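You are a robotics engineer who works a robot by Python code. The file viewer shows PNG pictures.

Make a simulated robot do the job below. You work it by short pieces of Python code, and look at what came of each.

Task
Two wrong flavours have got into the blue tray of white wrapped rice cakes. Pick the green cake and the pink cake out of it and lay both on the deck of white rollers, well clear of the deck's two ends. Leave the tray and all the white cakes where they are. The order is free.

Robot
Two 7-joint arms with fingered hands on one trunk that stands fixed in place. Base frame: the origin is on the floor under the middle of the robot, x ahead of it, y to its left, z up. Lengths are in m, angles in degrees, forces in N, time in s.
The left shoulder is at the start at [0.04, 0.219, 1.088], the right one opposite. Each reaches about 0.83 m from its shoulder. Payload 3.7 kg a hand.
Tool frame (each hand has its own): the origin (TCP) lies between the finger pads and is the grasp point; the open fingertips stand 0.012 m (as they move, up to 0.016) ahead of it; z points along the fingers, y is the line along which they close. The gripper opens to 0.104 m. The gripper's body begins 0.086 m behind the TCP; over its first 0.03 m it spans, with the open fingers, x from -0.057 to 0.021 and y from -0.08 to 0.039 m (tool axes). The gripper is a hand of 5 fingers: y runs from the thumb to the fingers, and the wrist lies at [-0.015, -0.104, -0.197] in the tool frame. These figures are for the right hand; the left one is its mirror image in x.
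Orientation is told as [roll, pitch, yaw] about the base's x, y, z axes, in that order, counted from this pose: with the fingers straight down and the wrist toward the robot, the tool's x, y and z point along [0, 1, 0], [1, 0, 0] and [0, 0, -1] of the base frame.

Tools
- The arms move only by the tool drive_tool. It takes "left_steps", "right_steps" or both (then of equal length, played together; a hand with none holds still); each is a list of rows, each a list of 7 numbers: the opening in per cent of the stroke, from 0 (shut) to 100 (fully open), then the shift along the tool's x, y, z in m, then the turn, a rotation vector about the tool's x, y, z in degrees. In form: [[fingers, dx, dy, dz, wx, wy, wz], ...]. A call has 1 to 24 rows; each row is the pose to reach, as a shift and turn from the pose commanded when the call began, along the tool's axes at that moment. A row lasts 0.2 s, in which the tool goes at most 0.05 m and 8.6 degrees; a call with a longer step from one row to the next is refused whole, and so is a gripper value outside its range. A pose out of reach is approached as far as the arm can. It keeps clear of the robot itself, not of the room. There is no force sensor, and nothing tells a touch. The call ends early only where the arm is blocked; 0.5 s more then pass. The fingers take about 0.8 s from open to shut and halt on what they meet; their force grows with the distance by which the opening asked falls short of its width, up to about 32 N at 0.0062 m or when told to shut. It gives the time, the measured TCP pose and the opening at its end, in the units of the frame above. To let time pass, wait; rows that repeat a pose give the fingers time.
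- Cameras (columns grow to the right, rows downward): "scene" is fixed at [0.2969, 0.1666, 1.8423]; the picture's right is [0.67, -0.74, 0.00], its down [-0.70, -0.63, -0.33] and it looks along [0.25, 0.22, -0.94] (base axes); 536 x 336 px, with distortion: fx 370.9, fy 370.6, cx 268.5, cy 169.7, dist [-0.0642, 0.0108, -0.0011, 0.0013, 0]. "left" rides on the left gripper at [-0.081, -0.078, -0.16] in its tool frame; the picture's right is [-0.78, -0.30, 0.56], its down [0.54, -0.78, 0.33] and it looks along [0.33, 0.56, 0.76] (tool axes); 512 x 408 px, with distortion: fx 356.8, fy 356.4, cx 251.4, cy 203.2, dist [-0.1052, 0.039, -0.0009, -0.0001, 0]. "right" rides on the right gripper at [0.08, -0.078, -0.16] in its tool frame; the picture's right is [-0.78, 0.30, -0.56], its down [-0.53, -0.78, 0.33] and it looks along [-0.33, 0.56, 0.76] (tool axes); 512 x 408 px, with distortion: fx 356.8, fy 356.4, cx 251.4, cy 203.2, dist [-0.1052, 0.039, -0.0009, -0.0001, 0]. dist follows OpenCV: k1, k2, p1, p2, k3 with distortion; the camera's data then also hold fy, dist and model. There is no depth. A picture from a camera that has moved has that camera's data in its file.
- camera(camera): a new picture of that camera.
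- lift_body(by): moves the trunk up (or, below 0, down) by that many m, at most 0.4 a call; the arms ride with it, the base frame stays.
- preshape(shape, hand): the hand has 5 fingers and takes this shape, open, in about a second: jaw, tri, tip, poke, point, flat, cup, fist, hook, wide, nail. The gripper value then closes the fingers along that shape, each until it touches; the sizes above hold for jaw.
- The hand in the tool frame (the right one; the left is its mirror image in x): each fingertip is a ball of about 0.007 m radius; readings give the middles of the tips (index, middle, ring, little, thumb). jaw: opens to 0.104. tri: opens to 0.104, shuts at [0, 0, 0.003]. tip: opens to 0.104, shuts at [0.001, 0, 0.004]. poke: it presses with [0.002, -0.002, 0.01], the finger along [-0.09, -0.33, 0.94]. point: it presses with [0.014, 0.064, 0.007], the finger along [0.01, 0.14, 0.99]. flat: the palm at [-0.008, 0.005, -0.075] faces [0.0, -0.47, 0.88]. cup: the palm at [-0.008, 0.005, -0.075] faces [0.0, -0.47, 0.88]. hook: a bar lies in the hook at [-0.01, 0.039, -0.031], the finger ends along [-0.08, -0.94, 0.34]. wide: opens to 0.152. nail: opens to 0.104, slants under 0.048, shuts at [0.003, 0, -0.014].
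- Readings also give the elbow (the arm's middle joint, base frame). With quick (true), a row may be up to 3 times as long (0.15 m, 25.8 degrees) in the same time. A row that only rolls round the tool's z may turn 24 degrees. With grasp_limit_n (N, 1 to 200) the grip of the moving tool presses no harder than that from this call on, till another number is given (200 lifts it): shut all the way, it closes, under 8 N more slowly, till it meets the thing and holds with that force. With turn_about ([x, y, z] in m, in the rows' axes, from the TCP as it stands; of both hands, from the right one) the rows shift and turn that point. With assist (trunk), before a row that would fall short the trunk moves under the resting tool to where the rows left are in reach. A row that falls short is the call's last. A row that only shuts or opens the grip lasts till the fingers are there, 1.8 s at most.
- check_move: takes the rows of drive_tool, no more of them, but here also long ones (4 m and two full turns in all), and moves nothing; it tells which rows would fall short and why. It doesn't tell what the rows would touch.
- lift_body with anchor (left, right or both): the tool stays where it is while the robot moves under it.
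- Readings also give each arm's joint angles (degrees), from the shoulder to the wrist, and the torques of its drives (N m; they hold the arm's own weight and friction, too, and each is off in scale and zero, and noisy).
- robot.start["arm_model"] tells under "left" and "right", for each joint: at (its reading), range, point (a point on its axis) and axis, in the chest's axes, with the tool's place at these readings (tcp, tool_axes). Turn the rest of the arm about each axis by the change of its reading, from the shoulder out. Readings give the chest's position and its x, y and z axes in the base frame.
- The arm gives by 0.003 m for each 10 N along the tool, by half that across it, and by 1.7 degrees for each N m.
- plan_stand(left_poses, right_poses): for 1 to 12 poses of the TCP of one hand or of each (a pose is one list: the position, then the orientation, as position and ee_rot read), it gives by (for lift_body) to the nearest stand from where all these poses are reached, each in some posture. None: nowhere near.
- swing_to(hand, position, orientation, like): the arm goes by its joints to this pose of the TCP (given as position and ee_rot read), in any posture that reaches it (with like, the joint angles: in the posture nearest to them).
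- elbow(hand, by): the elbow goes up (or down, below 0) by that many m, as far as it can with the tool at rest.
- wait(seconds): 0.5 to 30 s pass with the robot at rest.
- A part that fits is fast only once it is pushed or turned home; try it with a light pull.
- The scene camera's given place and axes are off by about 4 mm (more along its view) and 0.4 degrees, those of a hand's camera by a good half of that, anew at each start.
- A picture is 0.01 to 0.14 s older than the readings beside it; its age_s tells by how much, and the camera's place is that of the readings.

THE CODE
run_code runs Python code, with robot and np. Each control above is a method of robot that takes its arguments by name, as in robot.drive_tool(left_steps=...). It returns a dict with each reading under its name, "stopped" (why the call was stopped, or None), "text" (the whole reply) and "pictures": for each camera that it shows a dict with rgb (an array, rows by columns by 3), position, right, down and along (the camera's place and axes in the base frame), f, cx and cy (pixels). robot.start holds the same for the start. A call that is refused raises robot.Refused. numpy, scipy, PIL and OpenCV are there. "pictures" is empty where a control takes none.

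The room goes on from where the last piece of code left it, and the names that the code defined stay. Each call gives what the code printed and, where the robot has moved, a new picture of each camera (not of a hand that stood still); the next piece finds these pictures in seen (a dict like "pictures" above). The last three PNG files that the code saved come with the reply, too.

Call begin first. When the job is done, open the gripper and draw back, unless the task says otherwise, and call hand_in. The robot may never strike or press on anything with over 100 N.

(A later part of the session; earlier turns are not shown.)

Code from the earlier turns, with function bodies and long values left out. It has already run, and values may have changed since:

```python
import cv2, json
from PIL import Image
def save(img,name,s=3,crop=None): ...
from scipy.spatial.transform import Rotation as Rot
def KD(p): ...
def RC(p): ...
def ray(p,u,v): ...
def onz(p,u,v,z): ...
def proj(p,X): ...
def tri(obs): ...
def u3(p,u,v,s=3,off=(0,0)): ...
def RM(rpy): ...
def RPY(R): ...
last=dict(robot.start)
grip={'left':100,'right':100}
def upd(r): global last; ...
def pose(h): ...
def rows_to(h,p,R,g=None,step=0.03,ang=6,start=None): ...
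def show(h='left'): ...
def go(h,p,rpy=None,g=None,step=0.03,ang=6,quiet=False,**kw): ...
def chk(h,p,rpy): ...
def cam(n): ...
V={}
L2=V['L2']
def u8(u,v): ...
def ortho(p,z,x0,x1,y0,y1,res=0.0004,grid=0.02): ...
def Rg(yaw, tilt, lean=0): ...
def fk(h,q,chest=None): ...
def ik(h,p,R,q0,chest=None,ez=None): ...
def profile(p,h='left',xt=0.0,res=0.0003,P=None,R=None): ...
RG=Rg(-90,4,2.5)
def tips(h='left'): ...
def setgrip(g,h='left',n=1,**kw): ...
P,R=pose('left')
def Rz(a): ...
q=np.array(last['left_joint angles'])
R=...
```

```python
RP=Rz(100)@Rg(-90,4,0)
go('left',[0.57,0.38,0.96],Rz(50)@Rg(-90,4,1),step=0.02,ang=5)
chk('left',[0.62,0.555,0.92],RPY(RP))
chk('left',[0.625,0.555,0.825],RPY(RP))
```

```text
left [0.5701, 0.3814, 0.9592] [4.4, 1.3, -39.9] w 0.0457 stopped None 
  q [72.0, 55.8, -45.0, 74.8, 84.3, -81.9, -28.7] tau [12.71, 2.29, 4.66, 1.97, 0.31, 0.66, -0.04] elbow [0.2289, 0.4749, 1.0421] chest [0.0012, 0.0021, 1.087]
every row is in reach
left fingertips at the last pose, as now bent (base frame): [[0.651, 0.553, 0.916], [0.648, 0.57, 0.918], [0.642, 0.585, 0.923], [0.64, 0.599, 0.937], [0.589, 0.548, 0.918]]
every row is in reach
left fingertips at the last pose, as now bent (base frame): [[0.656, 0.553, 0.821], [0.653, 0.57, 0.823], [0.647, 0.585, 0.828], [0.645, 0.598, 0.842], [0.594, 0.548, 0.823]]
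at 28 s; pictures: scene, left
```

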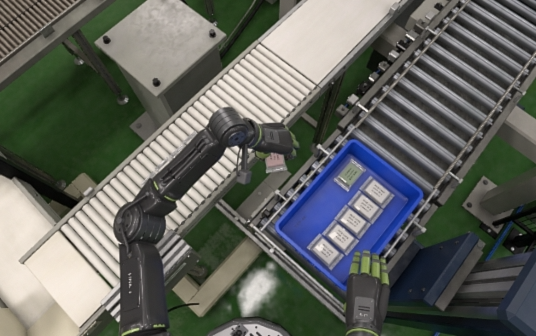

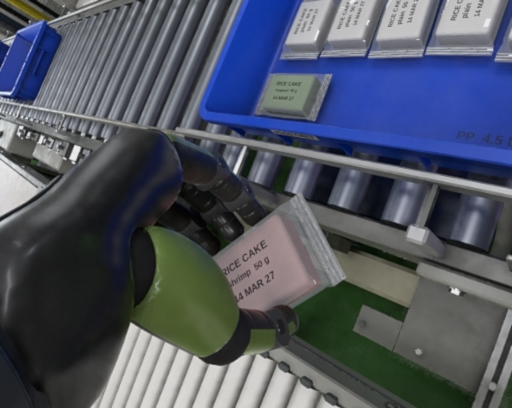

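```python
go('left',[0.62,0.555,0.92],RP,step=0.02,ang=5)
go('left',[0.625,0.555,0.865],RP,step=0.015,ang=5)
V['L11']=cam('left')
for p,yaw in [([0.572,0.645,0.825],10),([0.645,0.56,0.825],0),([0.655,0.57,0.825],0),([0.575,0.62,0.825],0)]:
    print(p,yaw);chk('left',p,RPY(Rz(90+yaw)@Rg(-90,4,1)))
save(V['L11']['rgb'],'left.png',3)
a=[ortho(p,0.805,0.42,0.80,0.45,0.78,0.0006,0.02) for p in (V['L3'],V['L11'],V['L1'])]
Image.fromarray(np.hstack(a)).save('o1.png')
```

```text
left [0.6203, 0.5535, 0.921] [3.7, 0.2, 9.8] w 0.0449 stopped None 
  q [77.4, 53.4, -51.3, 48.6, 62.2, -68.6, -2.2] tau [13.46, 2.12, 3.07, 3.16, -0.12, 0.79, -0.02] elbow [0.2433, 0.4615, 1.0514] chest [0.0028, 0.002, 1.083]
left [0.6249, 0.5554, 0.8649] [3.9, -0.3, 10.4] w 0.0449 stopped None 
  q [70.7, 52.6, -50.6, 47.6, 62.0, -61.7, -1.5] tau [13.44, 3.44, 3.18, 3.21, -0.05, 0.7, -0.02] elbow [0.2349, 0.4611, 1.0266] chest [0.0028, 0.002, 1.083]
[0.572, 0.645, 0.825] 10
every row is in reach
left fingertips at the last pose, as now bent (base frame): [[0.603, 0.645, 0.821], [0.6, 0.662, 0.822], [0.594, 0.677, 0.827], [0.592, 0.69, 0.841], [0.541, 0.64, 0.823]]
[0.645, 0.56, 0.825] 0
every row is in reach
left fingertips at the last pose, as now bent (base frame): [[0.675, 0.554, 0.82], [0.675, 0.571, 0.821], [0.672, 0.587, 0.826], [0.672, 0.601, 0.84], [0.613, 0.56, 0.823]]
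[0.655, 0.57, 0.825] 0
left hand would fall short: row 2 (row 2: the arm is stretched; short by 0.013 m and 3.0 degrees; no clear posture reaches the last pose from here; it does with the tool turned by [21.0, -21.0, -2.0] degrees about the base axes; with assist the robot looks for a place from which the rows are in reach)
left fingertips at the last pose, as now bent (base frame): [[0.685, 0.564, 0.82], [0.685, 0.581, 0.821], [0.682, 0.597, 0.826], [0.682, 0.611, 0.84], [0.623, 0.57, 0.823]]
[0.575, 0.62, 0.825] 0
every row is in reach
left fingertips at the last pose, as now bent (base frame): [[0.605, 0.615, 0.82], [0.605, 0.632, 0.822], [0.602, 0.647, 0.827], [0.603, 0.661, 0.841], [0.543, 0.621, 0.823]]
at 32 s; pictures: scene, left, left.png, o1.png
```

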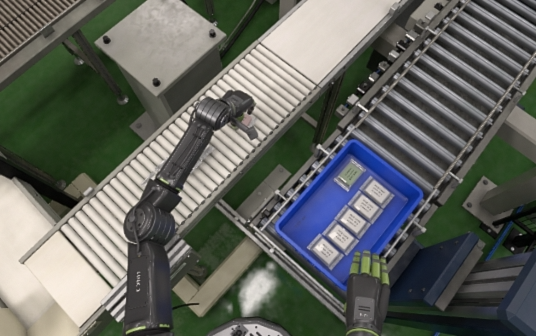

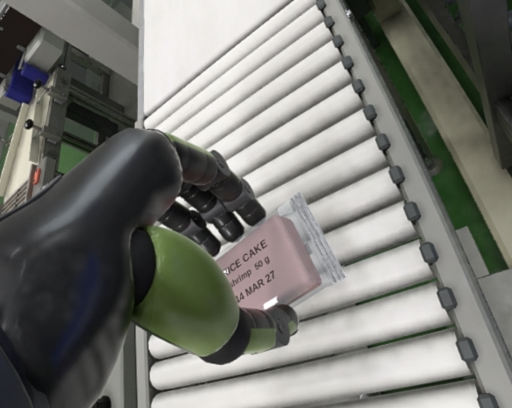

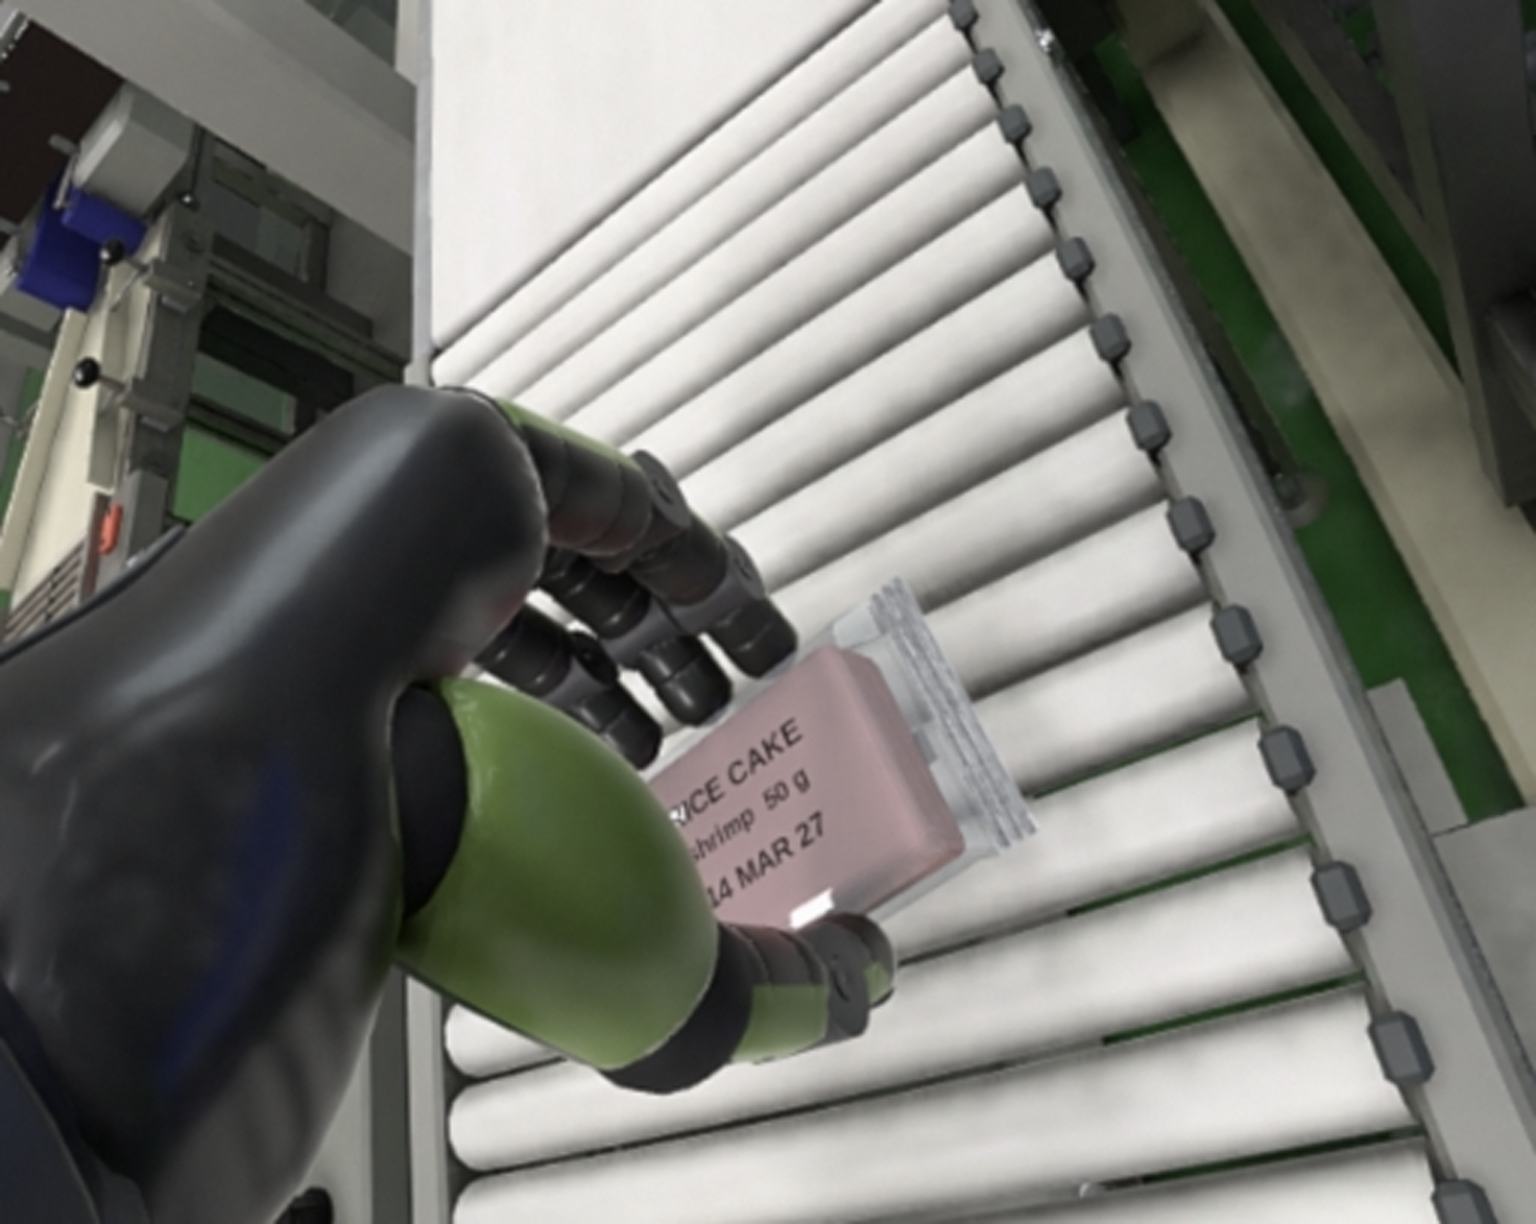

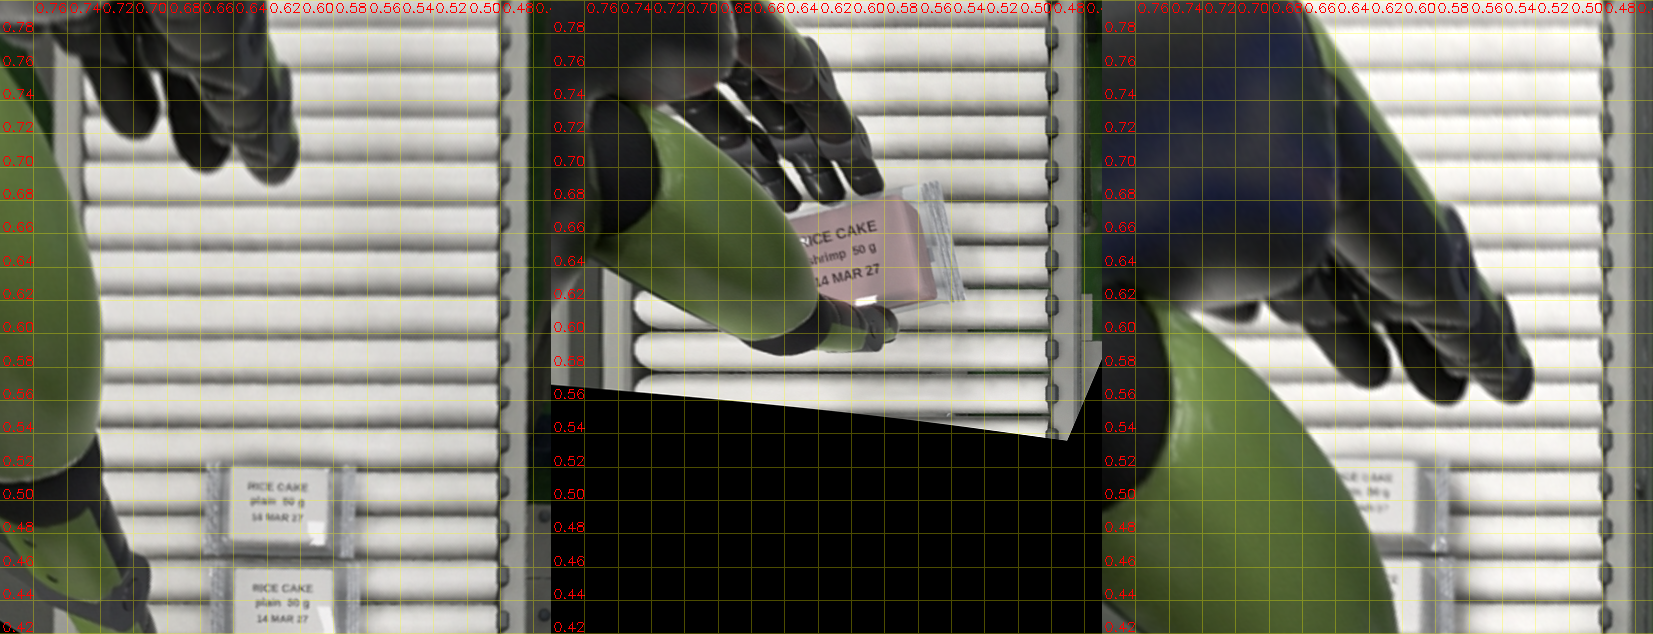

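```python
RP=Rz(91)@Rg(-90,4,2.3)
go('left',[0.627,0.549,0.84],RP,step=0.01,ang=3)
go('left',[0.627,0.549,0.825],RP,step=0.005); a=cam('left'); print(tips())
go('left',[0.627,0.549,0.820],RP,step=0.003); b=cam('left'); print(tips())
def pair(*ps,name='left.png',crop=(100,150,420,408),s=2.5):
    Image.fromarray(cv2.resize(np.hstack([p['rgb'][crop[1]:crop[3],crop[0]:crop[2]] for p in ps]),None,fx=s,fy=s,interpolation=cv2.INTER_CUBIC)).save(name)
pair(a,b)
```

```text
left [0.6253, 0.5499, 0.8394] [4.1, 2.6, 0.9] w 0.0449 stopped None 
  q [71.0, 48.8, -49.3, 38.6, 67.6, -61.5, -17.9] tau [13.97, 3.27, 2.66, 3.5, 0.1, 0.69, -0.02] elbow [0.252, 0.4485, 1.0258] chest [0.003, 0.002, 1.083]
left [0.6281, 0.5491, 0.8249] [4.1, 2.0, 1.1] w 0.0449 stopped None 
  q [69.5, 48.2, -48.7, 37.6, 67.9, -59.5, -18.5] tau [14.83, 2.34, 2.22, 3.18, 0.1, 0.59, -0.1] elbow [0.2531, 0.4453, 1.0168] chest [0.0028, 0.0021, 1.083]
[[0.6579 0.5446 0.8194]
 [0.6581 0.5612 0.8207]
 [0.6541 0.5763 0.8259]
 [0.6549 0.5912 0.8402]
 [0.5959 0.5488 0.8234]]
left [0.6282, 0.5489, 0.82] [4.0, 2.2, 1.0] w 0.0451 stopped None 
  q [69.0, 48.1, -48.6, 37.4, 68.0, -59.2, -18.7] tau [13.76, 2.97, 2.53, 3.27, 0.12, 0.67, -0.04] elbow [0.2553, 0.4457, 1.015] chest [0.0029, 0.0019, 1.083]
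[[0.658  0.5443 0.8144]
 [0.6582 0.561  0.8156]
 [0.6543 0.5761 0.8209]
 [0.6552 0.591  0.8351]
 [0.596  0.5486 0.8186]]
at 35 s; pictures: scene, left, left.png
```

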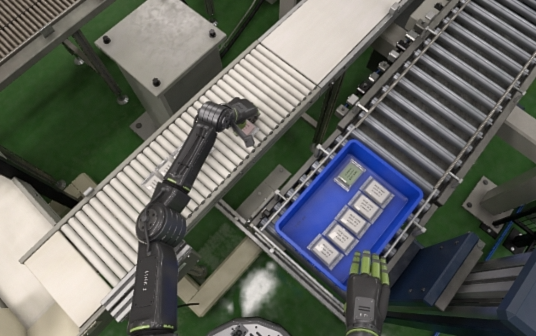

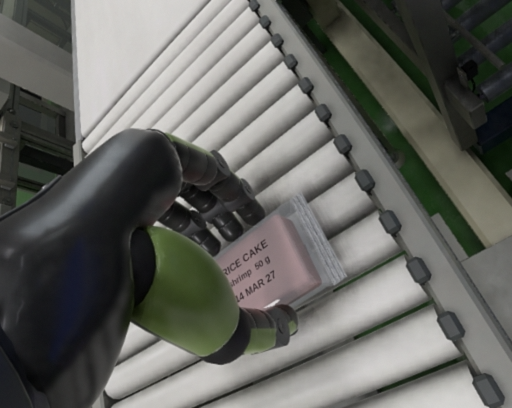

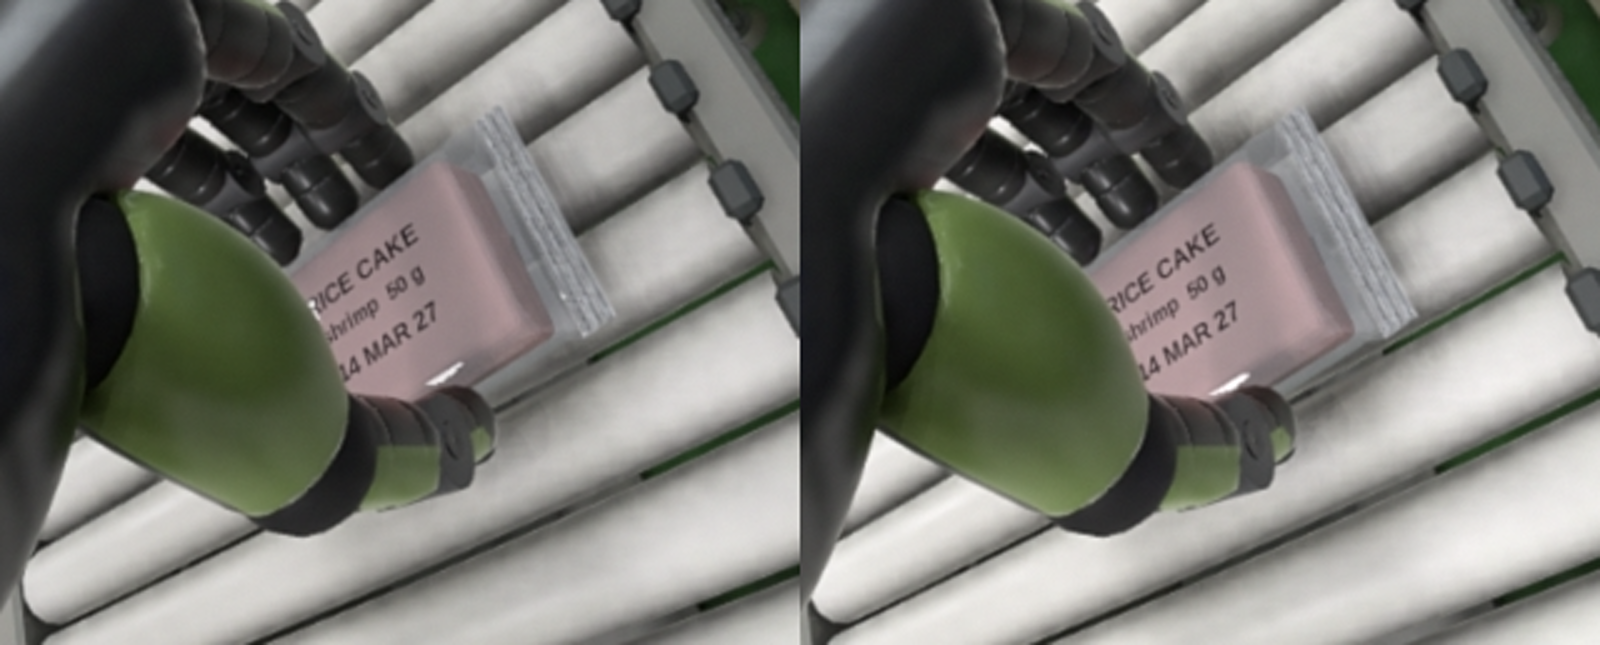

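```python
def nudge(d,h='left',n=1,**kw):
    P,R=pose(h); v=R.T@np.array(d,float)
    upd(robot.drive_tool(**{h+'_steps':[[grip[h],*map(float,v*(i+1)/n),0,0,0] for i in range(n)]},**kw)); show(h)
nudge([0,0,-0.002]); c=cam('left')
nudge([0,0,-0.002]); d=cam('left')
pair(b,c,d,s=1.8)
def shift(p1,p2,box=(225,235,290,300)):
    f=lambda p: cv2.cvtColor(p['rgb'][box[1]:box[3],box[0]:box[2]],cv2.COLOR_RGB2GRAY).astype(np.float32)
    return cv2.phaseCorrelate(f(p1),f(p2),cv2.createHanningWindow((box[2]-box[0],box[3]-box[1]),cv2.CV_32F))
print(shift(a,b),shift(a,c),shift(a,d))
```

```text
left [0.6266, 0.5482, 0.8194] [4.2, 2.2, 1.0] w 0.0451 stopped None 
  q [68.8, 48.2, -48.6, 37.6, 68.0, -59.0, -18.7] tau [12.64, 3.54, 2.05, 2.36, 0.07, 0.41, -0.12] elbow [0.251, 0.4471, 1.0149] chest [0.0027, 0.0016, 1.083]
left [0.6266, 0.5484, 0.8189] [4.1, 2.0, 1.1] w 0.0458 stopped None 
  q [68.9, 47.8, -48.5, 36.7, 68.1, -58.7, -19.2] tau [11.78, 2.73, 1.61, 1.89, -0.1, 0.46, -0.14] elbow [0.2547, 0.4465, 1.0144] chest [0.0015, 0.0014, 1.0821]
((0.11448468371490605, -0.0686190587391664), 0.9214127306584958) ((0.1234006349106167, -0.14399775956997019), 0.9393076646475145) ((-0.7395553571097082, 0.06894396605195396), 0.9170833345916536)
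at 36 s; pictures: scene, left.png
```

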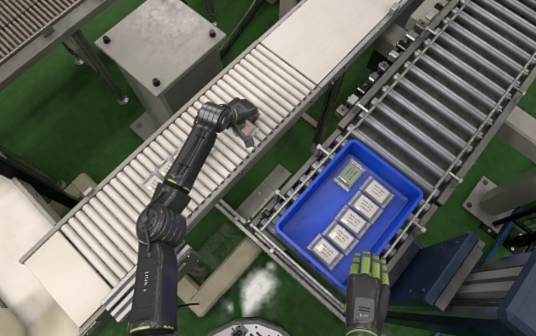

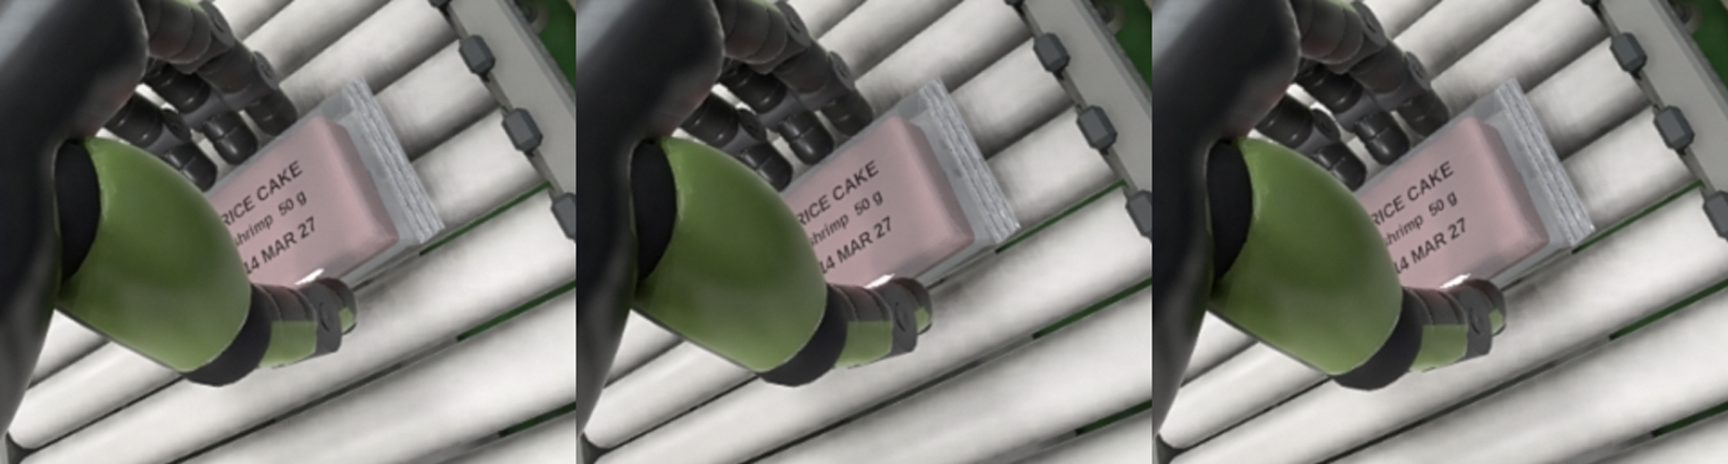

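```python
nudge([0,0,0.0025])
setgrip(52,n=2); setgrip(62,n=2)
P,R=pose('left')
go('left',P+[-0.002,0,0.04],R,step=0.01)
go('left',[0.60,0.53,0.94],R,step=0.03)
V['L12']=cam('left'); save(V['L12']['rgb'],'left.png',2.5)
```

```text
left [0.627, 0.5489, 0.8191] [4.1, 2.2, 1.1] w 0.0458 stopped None 
  q [69.2, 47.6, -48.5, 36.3, 68.1, -58.8, -19.5] tau [12.92, 2.97, 1.68, 2.47, -0.17, 0.36, -0.1] elbow [0.2541, 0.4399, 1.0133] chest [0.0017, 0.0016, 1.0821]
left [0.627, 0.5487, 0.8192] [4.1, 2.4, 0.9] w 0.0535 stopped None 
  q [69.1, 47.8, -48.5, 36.7, 68.0, -59.0, -19.2] tau [14.42, 3.44, 2.4, 3.37, 0.13, 0.54, -0.02] elbow [0.2544, 0.4435, 1.0167] chest [0.0025, 0.0019, 1.0829]
[[0.6609 0.5432 0.8131]
 [0.6605 0.5603 0.8142]
 [0.6605 0.5759 0.8192]
 [0.6646 0.5906 0.8326]
 [0.5919 0.5484 0.817 ]]
left [0.627, 0.5488, 0.8192] [4.1, 2.3, 0.9] w 0.0631 stopped None 
  q [69.1, 47.8, -48.5, 36.7, 68.0, -59.0, -19.2] tau [14.02, 2.94, 2.46, 3.18, 0.16, 0.6, -0.07] elbow [0.2544, 0.4435, 1.0167] chest [0.0025, 0.0019, 1.0829]
[[0.6654 0.5437 0.8132]
 [0.6655 0.5602 0.8142]
 [0.6666 0.5768 0.8195]
 [0.6686 0.5906 0.8333]
 [0.5868 0.5493 0.8178]]
left [0.6262, 0.5466, 0.8612] [4.1, 2.3, 0.9] w 0.0631 stopped None 
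  q [72.4, 49.4, -48.4, 40.6, 66.4, -64.0, -16.6] tau [14.18, 2.22, 2.45, 2.86, 0.09, 0.53, -0.08] elbow [0.2517, 0.4521, 1.029] chest [0.0024, 0.0018, 1.0829]
left [0.6009, 0.5315, 0.9385] [3.9, 2.5, 0.9] w 0.0631 stopped None 
  q [76.6, 55.9, -48.9, 55.0, 66.2, -74.4, -8.2] tau [13.7, 1.32, 3.36, 2.55, 0.09, 0.55, -0.11] elbow [0.2267, 0.4733, 1.0537] chest [0.0019, 0.0016, 1.0863]
at 42 s; pictures: scene, left, left.png
```

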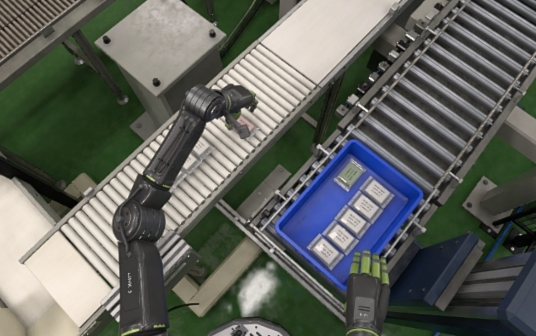

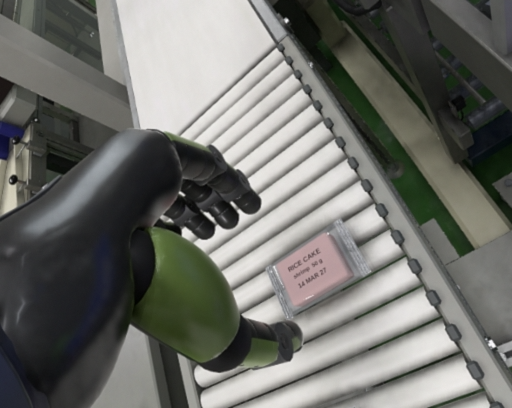

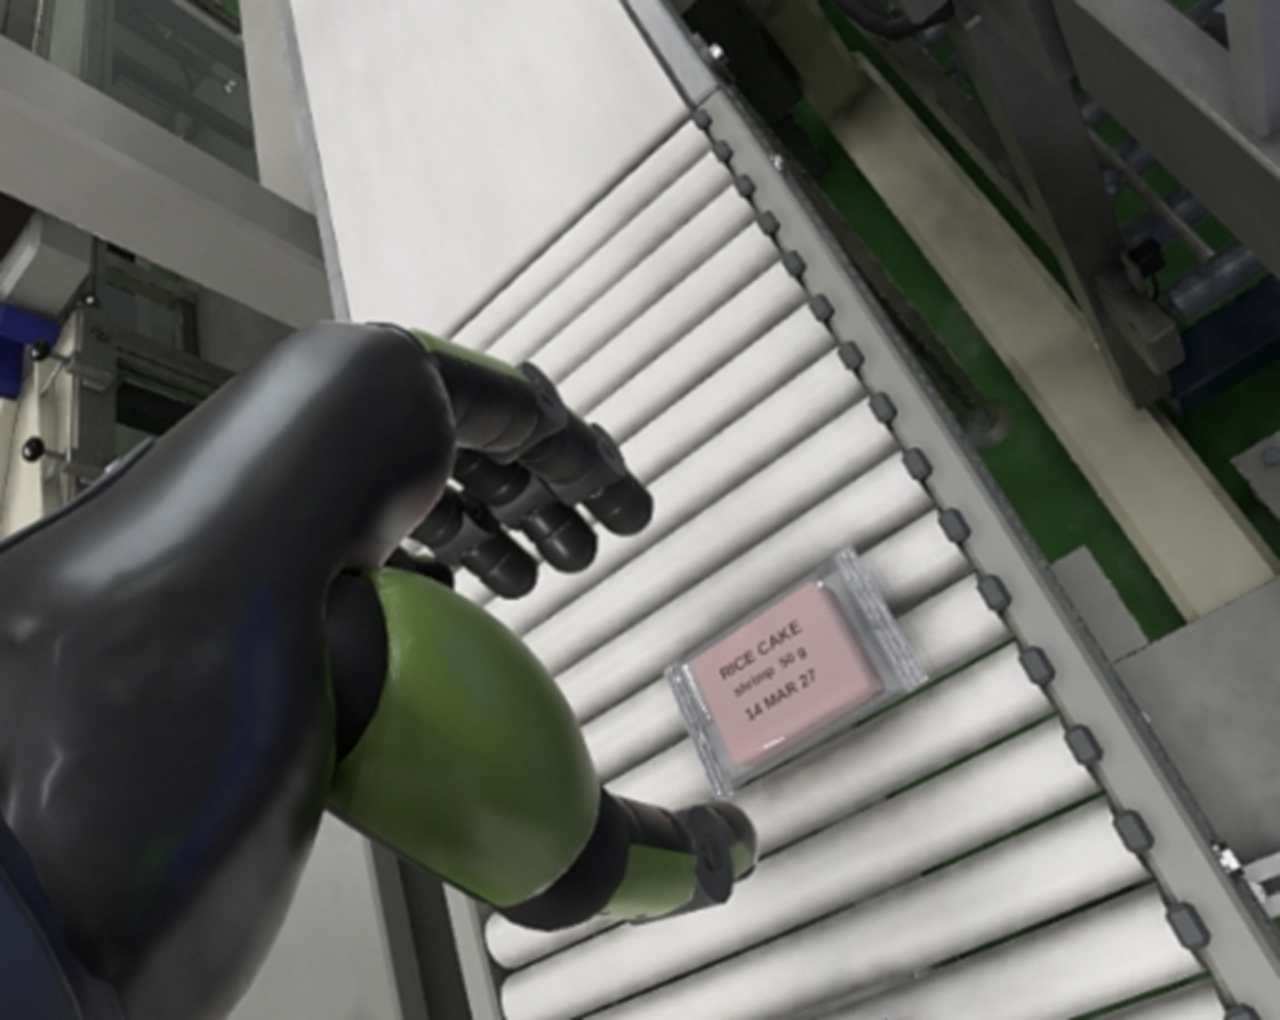

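```python
go('left',[0.59,0.38,0.97],Rz(45)@Rg(-90,10,1),g=53,step=0.035,ang=7)
go('left',[0.65,0.215,0.95],Rg(-90,22,2),step=0.03,ang=7)
q=np.array(last['left_joint angles'])
for yaw in (-90,-87):
  for tilt in (20,23,26,29):
    R=Rg(yaw,tilt,2); p=np.array([0.707,0.2128,0.832])
    s,e,mg,el=ik('left',p,R,q,ez=1.02)
    rows=rows_to('left',p,R,step=0.02)
    print(yaw,tilt,np.round(s),'%.4f'%e,robot.check_move(left_steps=rows)['text'].split('\n')[0][:130])
V['L13']=cam('left');V['R13']=cam('right')
save(V['L13']['rgb'],'left.png',2.5);save(V['R13']['rgb'],'right.png',2.5)
```

```text
left [0.59, 0.3801, 0.9693] [9.8, 1.4, -45.3] w 0.055 stopped None 
  q [76.6, 53.5, -48.2, 71.3, 83.7, -81.3, -36.3] tau [12.68, 1.66, 4.35, 2.35, 0.24, 0.69, -0.01] elbow [0.2343, 0.4635, 1.0491] chest [0.0018, 0.0017, 1.08]
left [0.6499, 0.2153, 0.9509] [22.3, 1.7, -89.9] w 0.055 stopped None 
  q [78.7, 31.1, -48.6, 56.6, 88.8, -82.7, -77.8] tau [16.36, 0.29, 3.04, 3.21, 0.55, 0.56, -0.09] elbow [0.3174, 0.3718, 1.0403] chest [0.0031, 0.0007, 1.0822]
-90 20 [  80.   10.  -24.   10.   63.  -77. -108.] 0.0064 left hand would fall short: row 7 (row 7: the arm is stretched; short by 0.018 m and 0.0 degrees; no clear posture reaches the las
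-90 23 [  77.    9.   -1.   15.   42.  -78. -110.] 0.0009 every row is in reach
-90 26 [  76.   19.  -52.   27.   91.  -70. -103.] 0.0000 every row is in reach
-90 29 [  76.   24.  -64.   35.  102.  -63. -101.] 0.0000 every row is in reach
-87 20 [  79.    9.   -2.   11.   43.  -77. -107.] 0.0034 left hand would fall short: row 7 (row 7: the arm is stretched; short by 0.009 m and 0.0 degrees; no clear posture reaches the las
-87 23 [  75.   14.  -32.   22.   72.  -74. -102.] 0.0000 every row is in reach
-87 26 [ 76.  22. -60.  32.  99. -65. -98.] 0.0000 every row is in reach
-87 29 [ 76.  26. -68.  39. 105. -60. -98.] 0.0000 every row is in reach
at 46 s; pictures: scene, left, left.png, right.png
```

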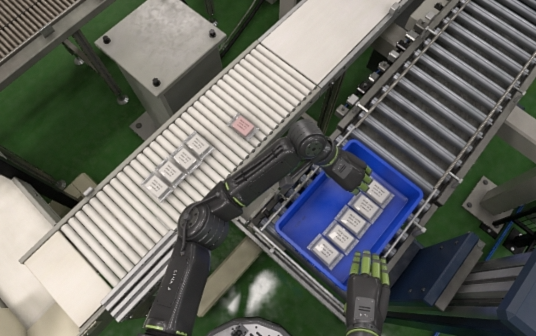

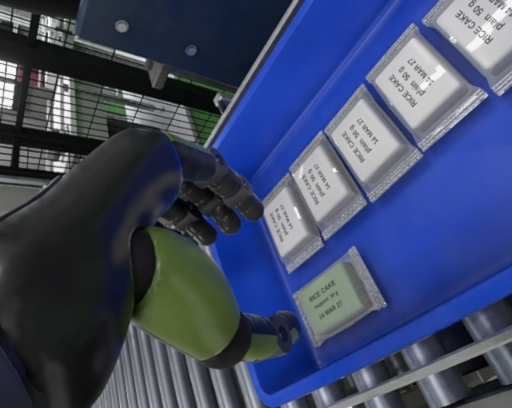

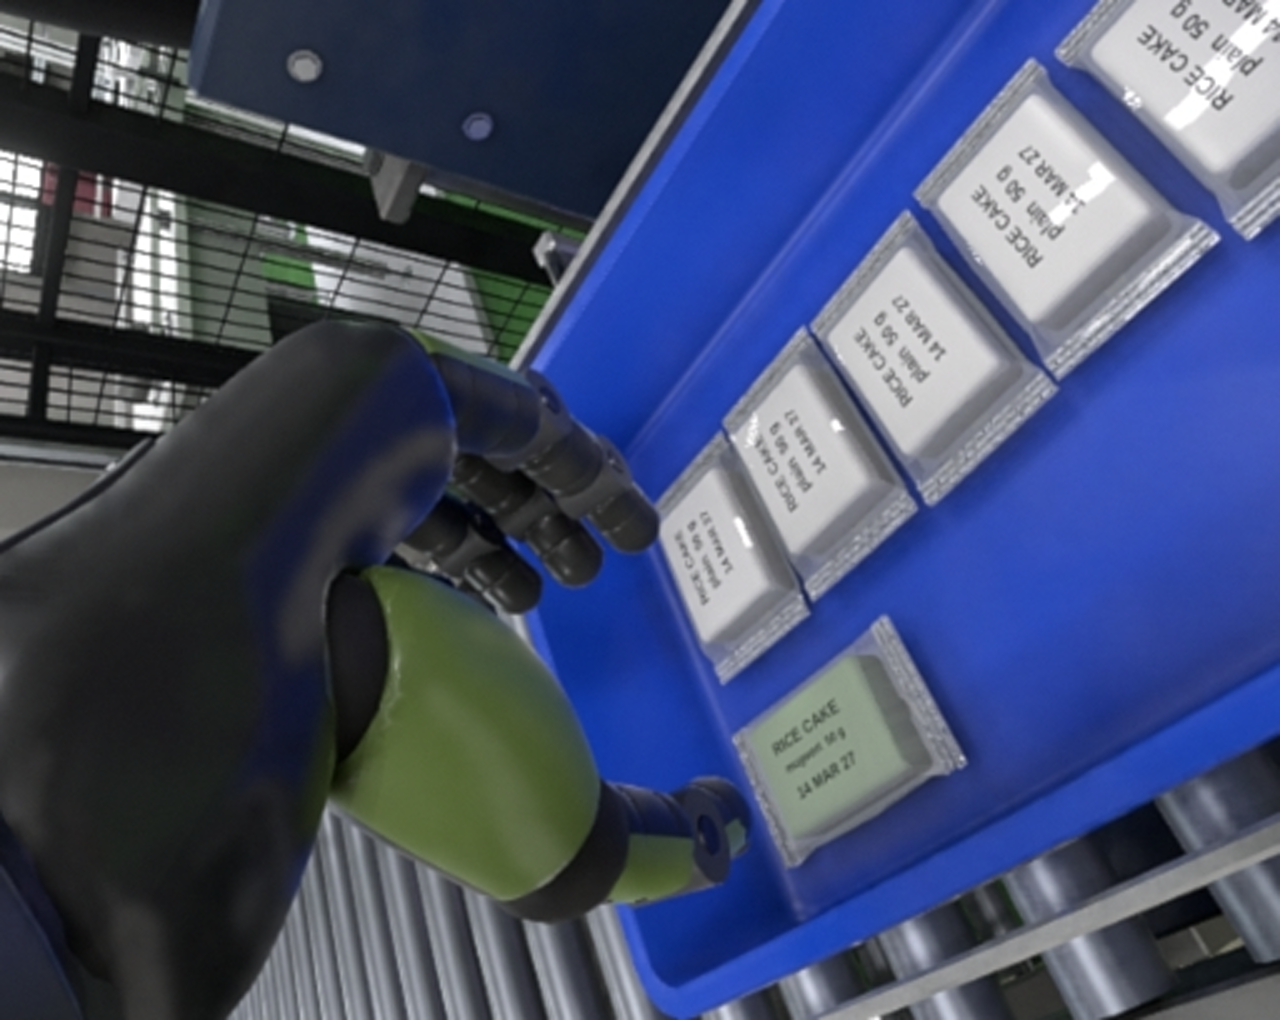

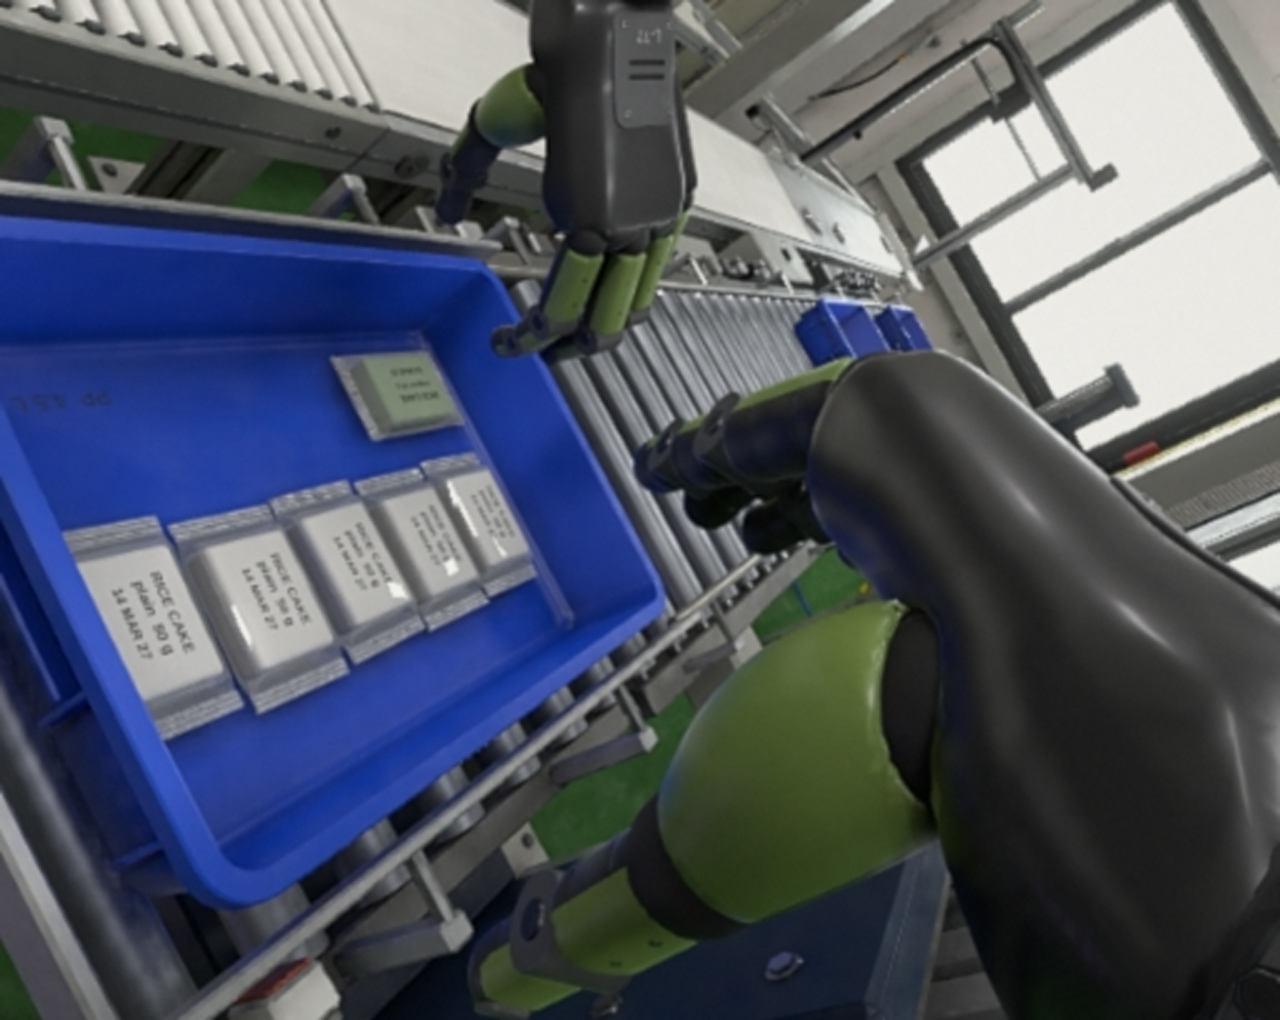

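```python
L13=V['L13']
cs=[onz(*u3(L13,u,v,2.5),0.828) for u,v in [(885,615),(968,763),(793,869),(732,738)]]
print(np.array(cs),np.mean(cs,0))
RG2=Rg(-88,24,2)
ft=np.array(last['left_fingertips'])
pg=np.array([0.7055,0.2125,0.8315])
print(pg+ft@RG2.T,'cam',pg+RG2@[-0.081,-0.078,-0.16])
print('rail',tri([u3(L2,1298,783),u3(V['L1'],1166,203)]))
go('left',[0.695,0.2115,0.90],RG2,step=0.015)
go('left',[0.703,0.212,0.862],RG2,step=0.008); print(tips())
V['L14']=cam('left');V['R14']=cam('right')
save(V['L14']['rgb'],'left.png',2.5);save(V['R14']['rgb'],'right.png',5,(20,0,280,240))
```

```text
[[0.6654 0.1875 0.828 ]
 [0.6646 0.2409 0.828 ]
 [0.7493 0.2411 0.828 ]
 [0.7525 0.1877 0.828 ]] [0.7079 0.2143 0.828 ]
[[0.7031 0.178  0.8246]
 [0.7184 0.1778 0.832 ]
 [0.7308 0.178  0.8423]
 [0.7407 0.1765 0.8602]
 [0.7056 0.247  0.8298]] cam [0.564  0.2837 0.9462]
rail (array([0.528 , 0.2914, 0.8693]), [0.0013, 0.0013])
left [0.6944, 0.2107, 0.8983] [24.2, 1.4, -87.9] w 0.055 stopped None 
  q [78.3, 23.3, -48.7, 39.4, 86.4, -76.0, -88.8] tau [16.95, 0.28, 2.48, 3.95, 0.7, 0.44, -0.03] elbow [0.3323, 0.3307, 1.0354] chest [0.0033, 0.0004, 1.0822]
left [0.7037, 0.212, 0.8626] [24.0, 1.4, -88.3] w 0.055 stopped None 
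  q [77.2, 20.1, -47.9, 31.4, 86.4, -73.7, -95.6] tau [17.42, -0.09, 1.88, 4.14, 0.71, 0.33, 0.01] elbow [0.3359, 0.3107, 1.0277] chest [0.0035, 0.0004, 1.0822]
[[0.7012 0.1776 0.8556]
 [0.7166 0.1772 0.863 ]
 [0.7289 0.1774 0.8733]
 [0.7389 0.1758 0.8911]
 [0.7039 0.2465 0.861 ]]
at 49 s; pictures: scene, left, left.png, right.png
```

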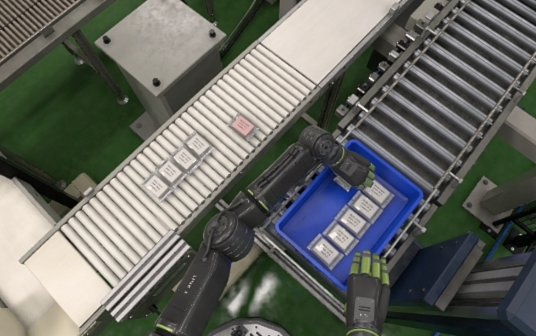

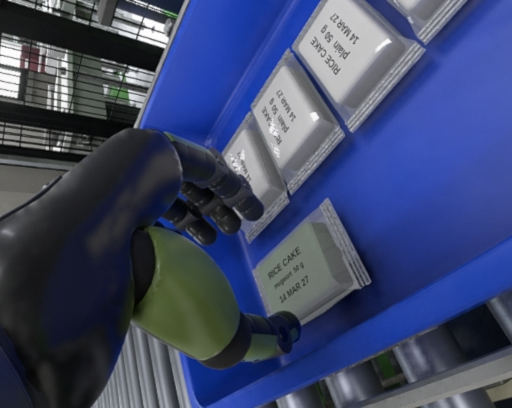

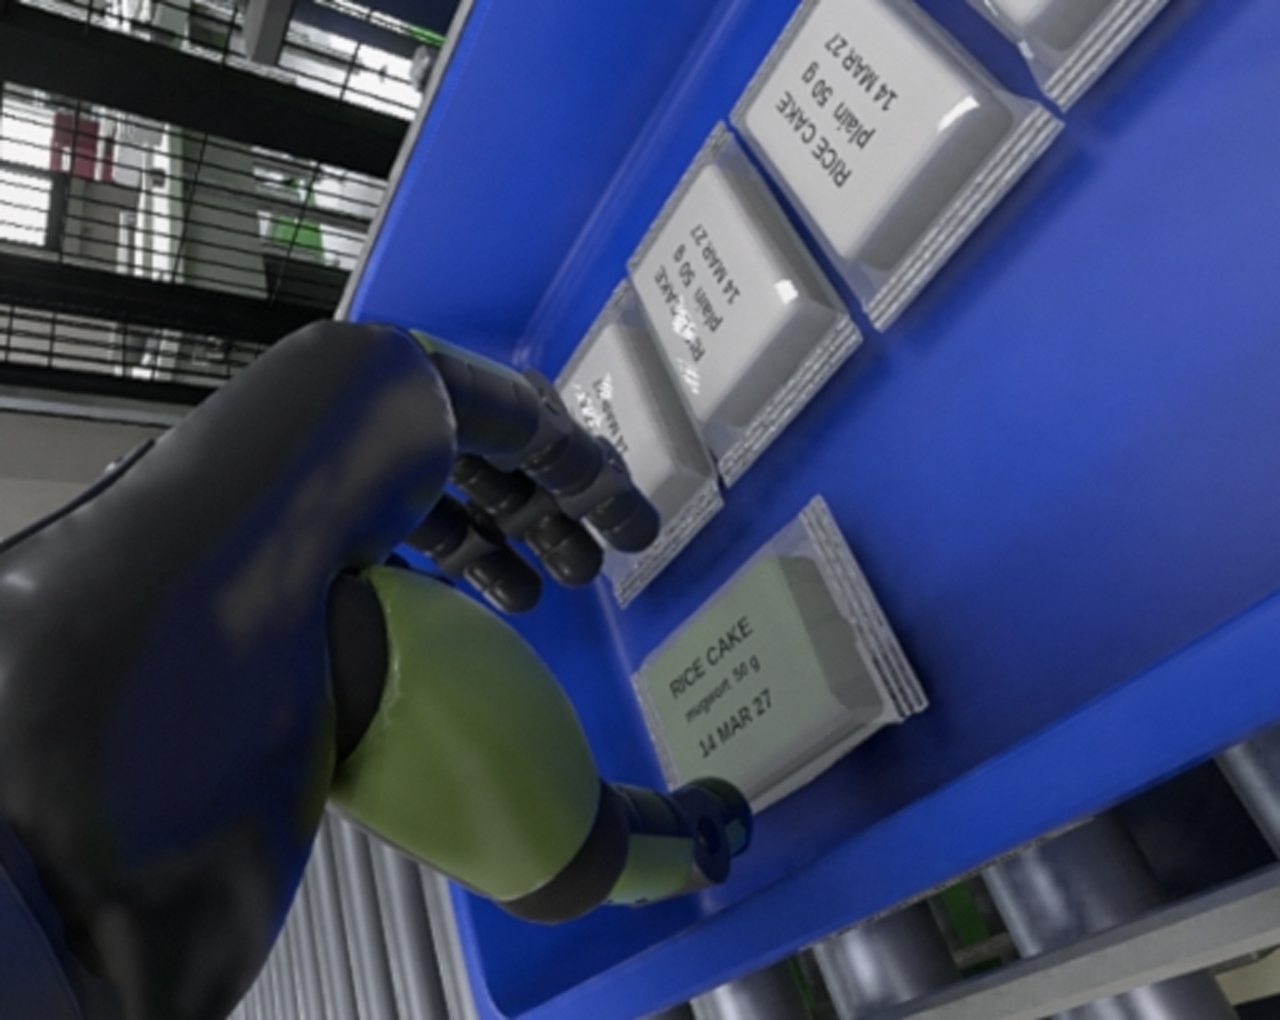

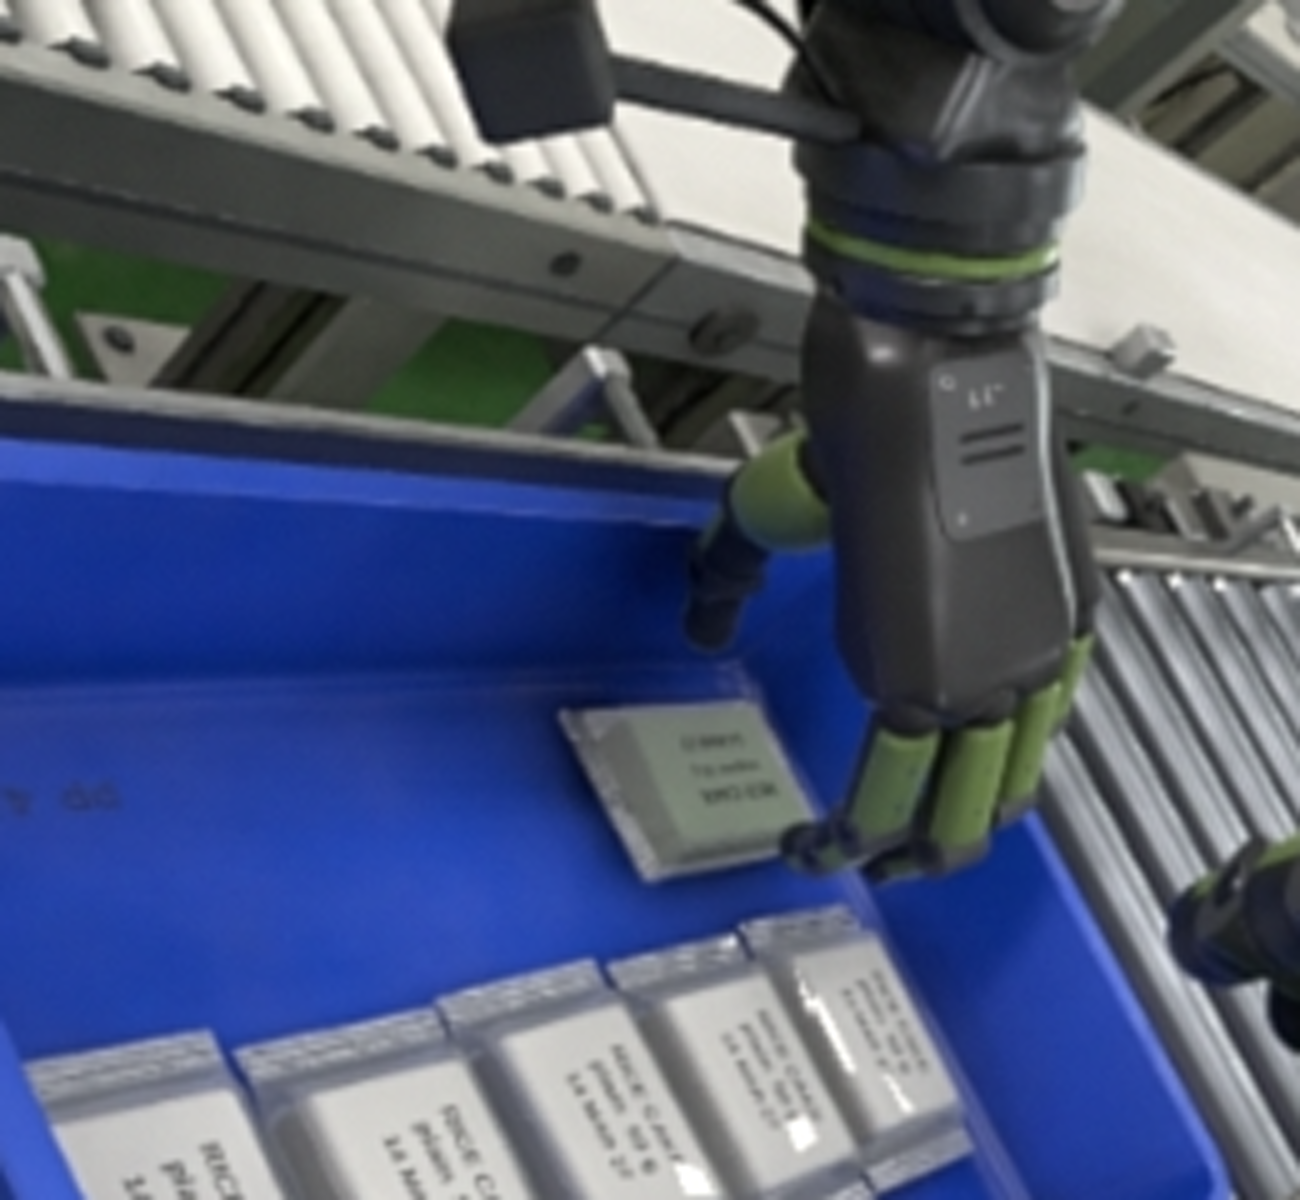

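```python
go('left',[0.7045,0.2130,0.844],RG2,step=0.006); print(tips())
go('left',[0.7055,0.2130,0.8325],RG2,step=0.004); print(tips())
V['L15']=cam('left');V['R15']=cam('right')
save(V['L15']['rgb'],'left.png',2.5);save(V['R15']['rgb'],'right.png',5,(20,0,280,240))
```

```text
left [0.7047, 0.212, 0.8452] [24.0, 1.4, -88.3] w 0.055 stopped None 
  q [76.2, 19.1, -47.4, 28.6, 86.3, -72.4, -98.3] tau [17.87, -0.73, 2.03, 3.79, 0.81, 0.34, -0.08] elbow [0.3381, 0.3081, 1.0241] chest [0.0034, 0.0003, 1.0822]
[[0.7022 0.1776 0.8382]
 [0.7176 0.1772 0.8456]
 [0.7299 0.1774 0.8559]
 [0.7399 0.1758 0.8737]
 [0.7049 0.2465 0.8436]]
left [0.7046, 0.2154, 0.8318] [24.0, 1.0, -88.0] w 0.0546 stopped None 
  q [75.2, 18.8, -46.9, 27.5, 86.4, -71.3, -99.7] tau [17.4, 1.05, 1.35, 3.38, 0.38, 0.15, -0.03] elbow [0.3364, 0.3077, 1.0181] chest [0.0021, 0.0004, 1.0815]
[[0.7023 0.1809 0.825 ]
 [0.7176 0.1807 0.8324]
 [0.73   0.181  0.8427]
 [0.74   0.1796 0.8606]
 [0.7046 0.2499 0.83  ]]
at 52 s; pictures: scene, left, left.png, right.png
```

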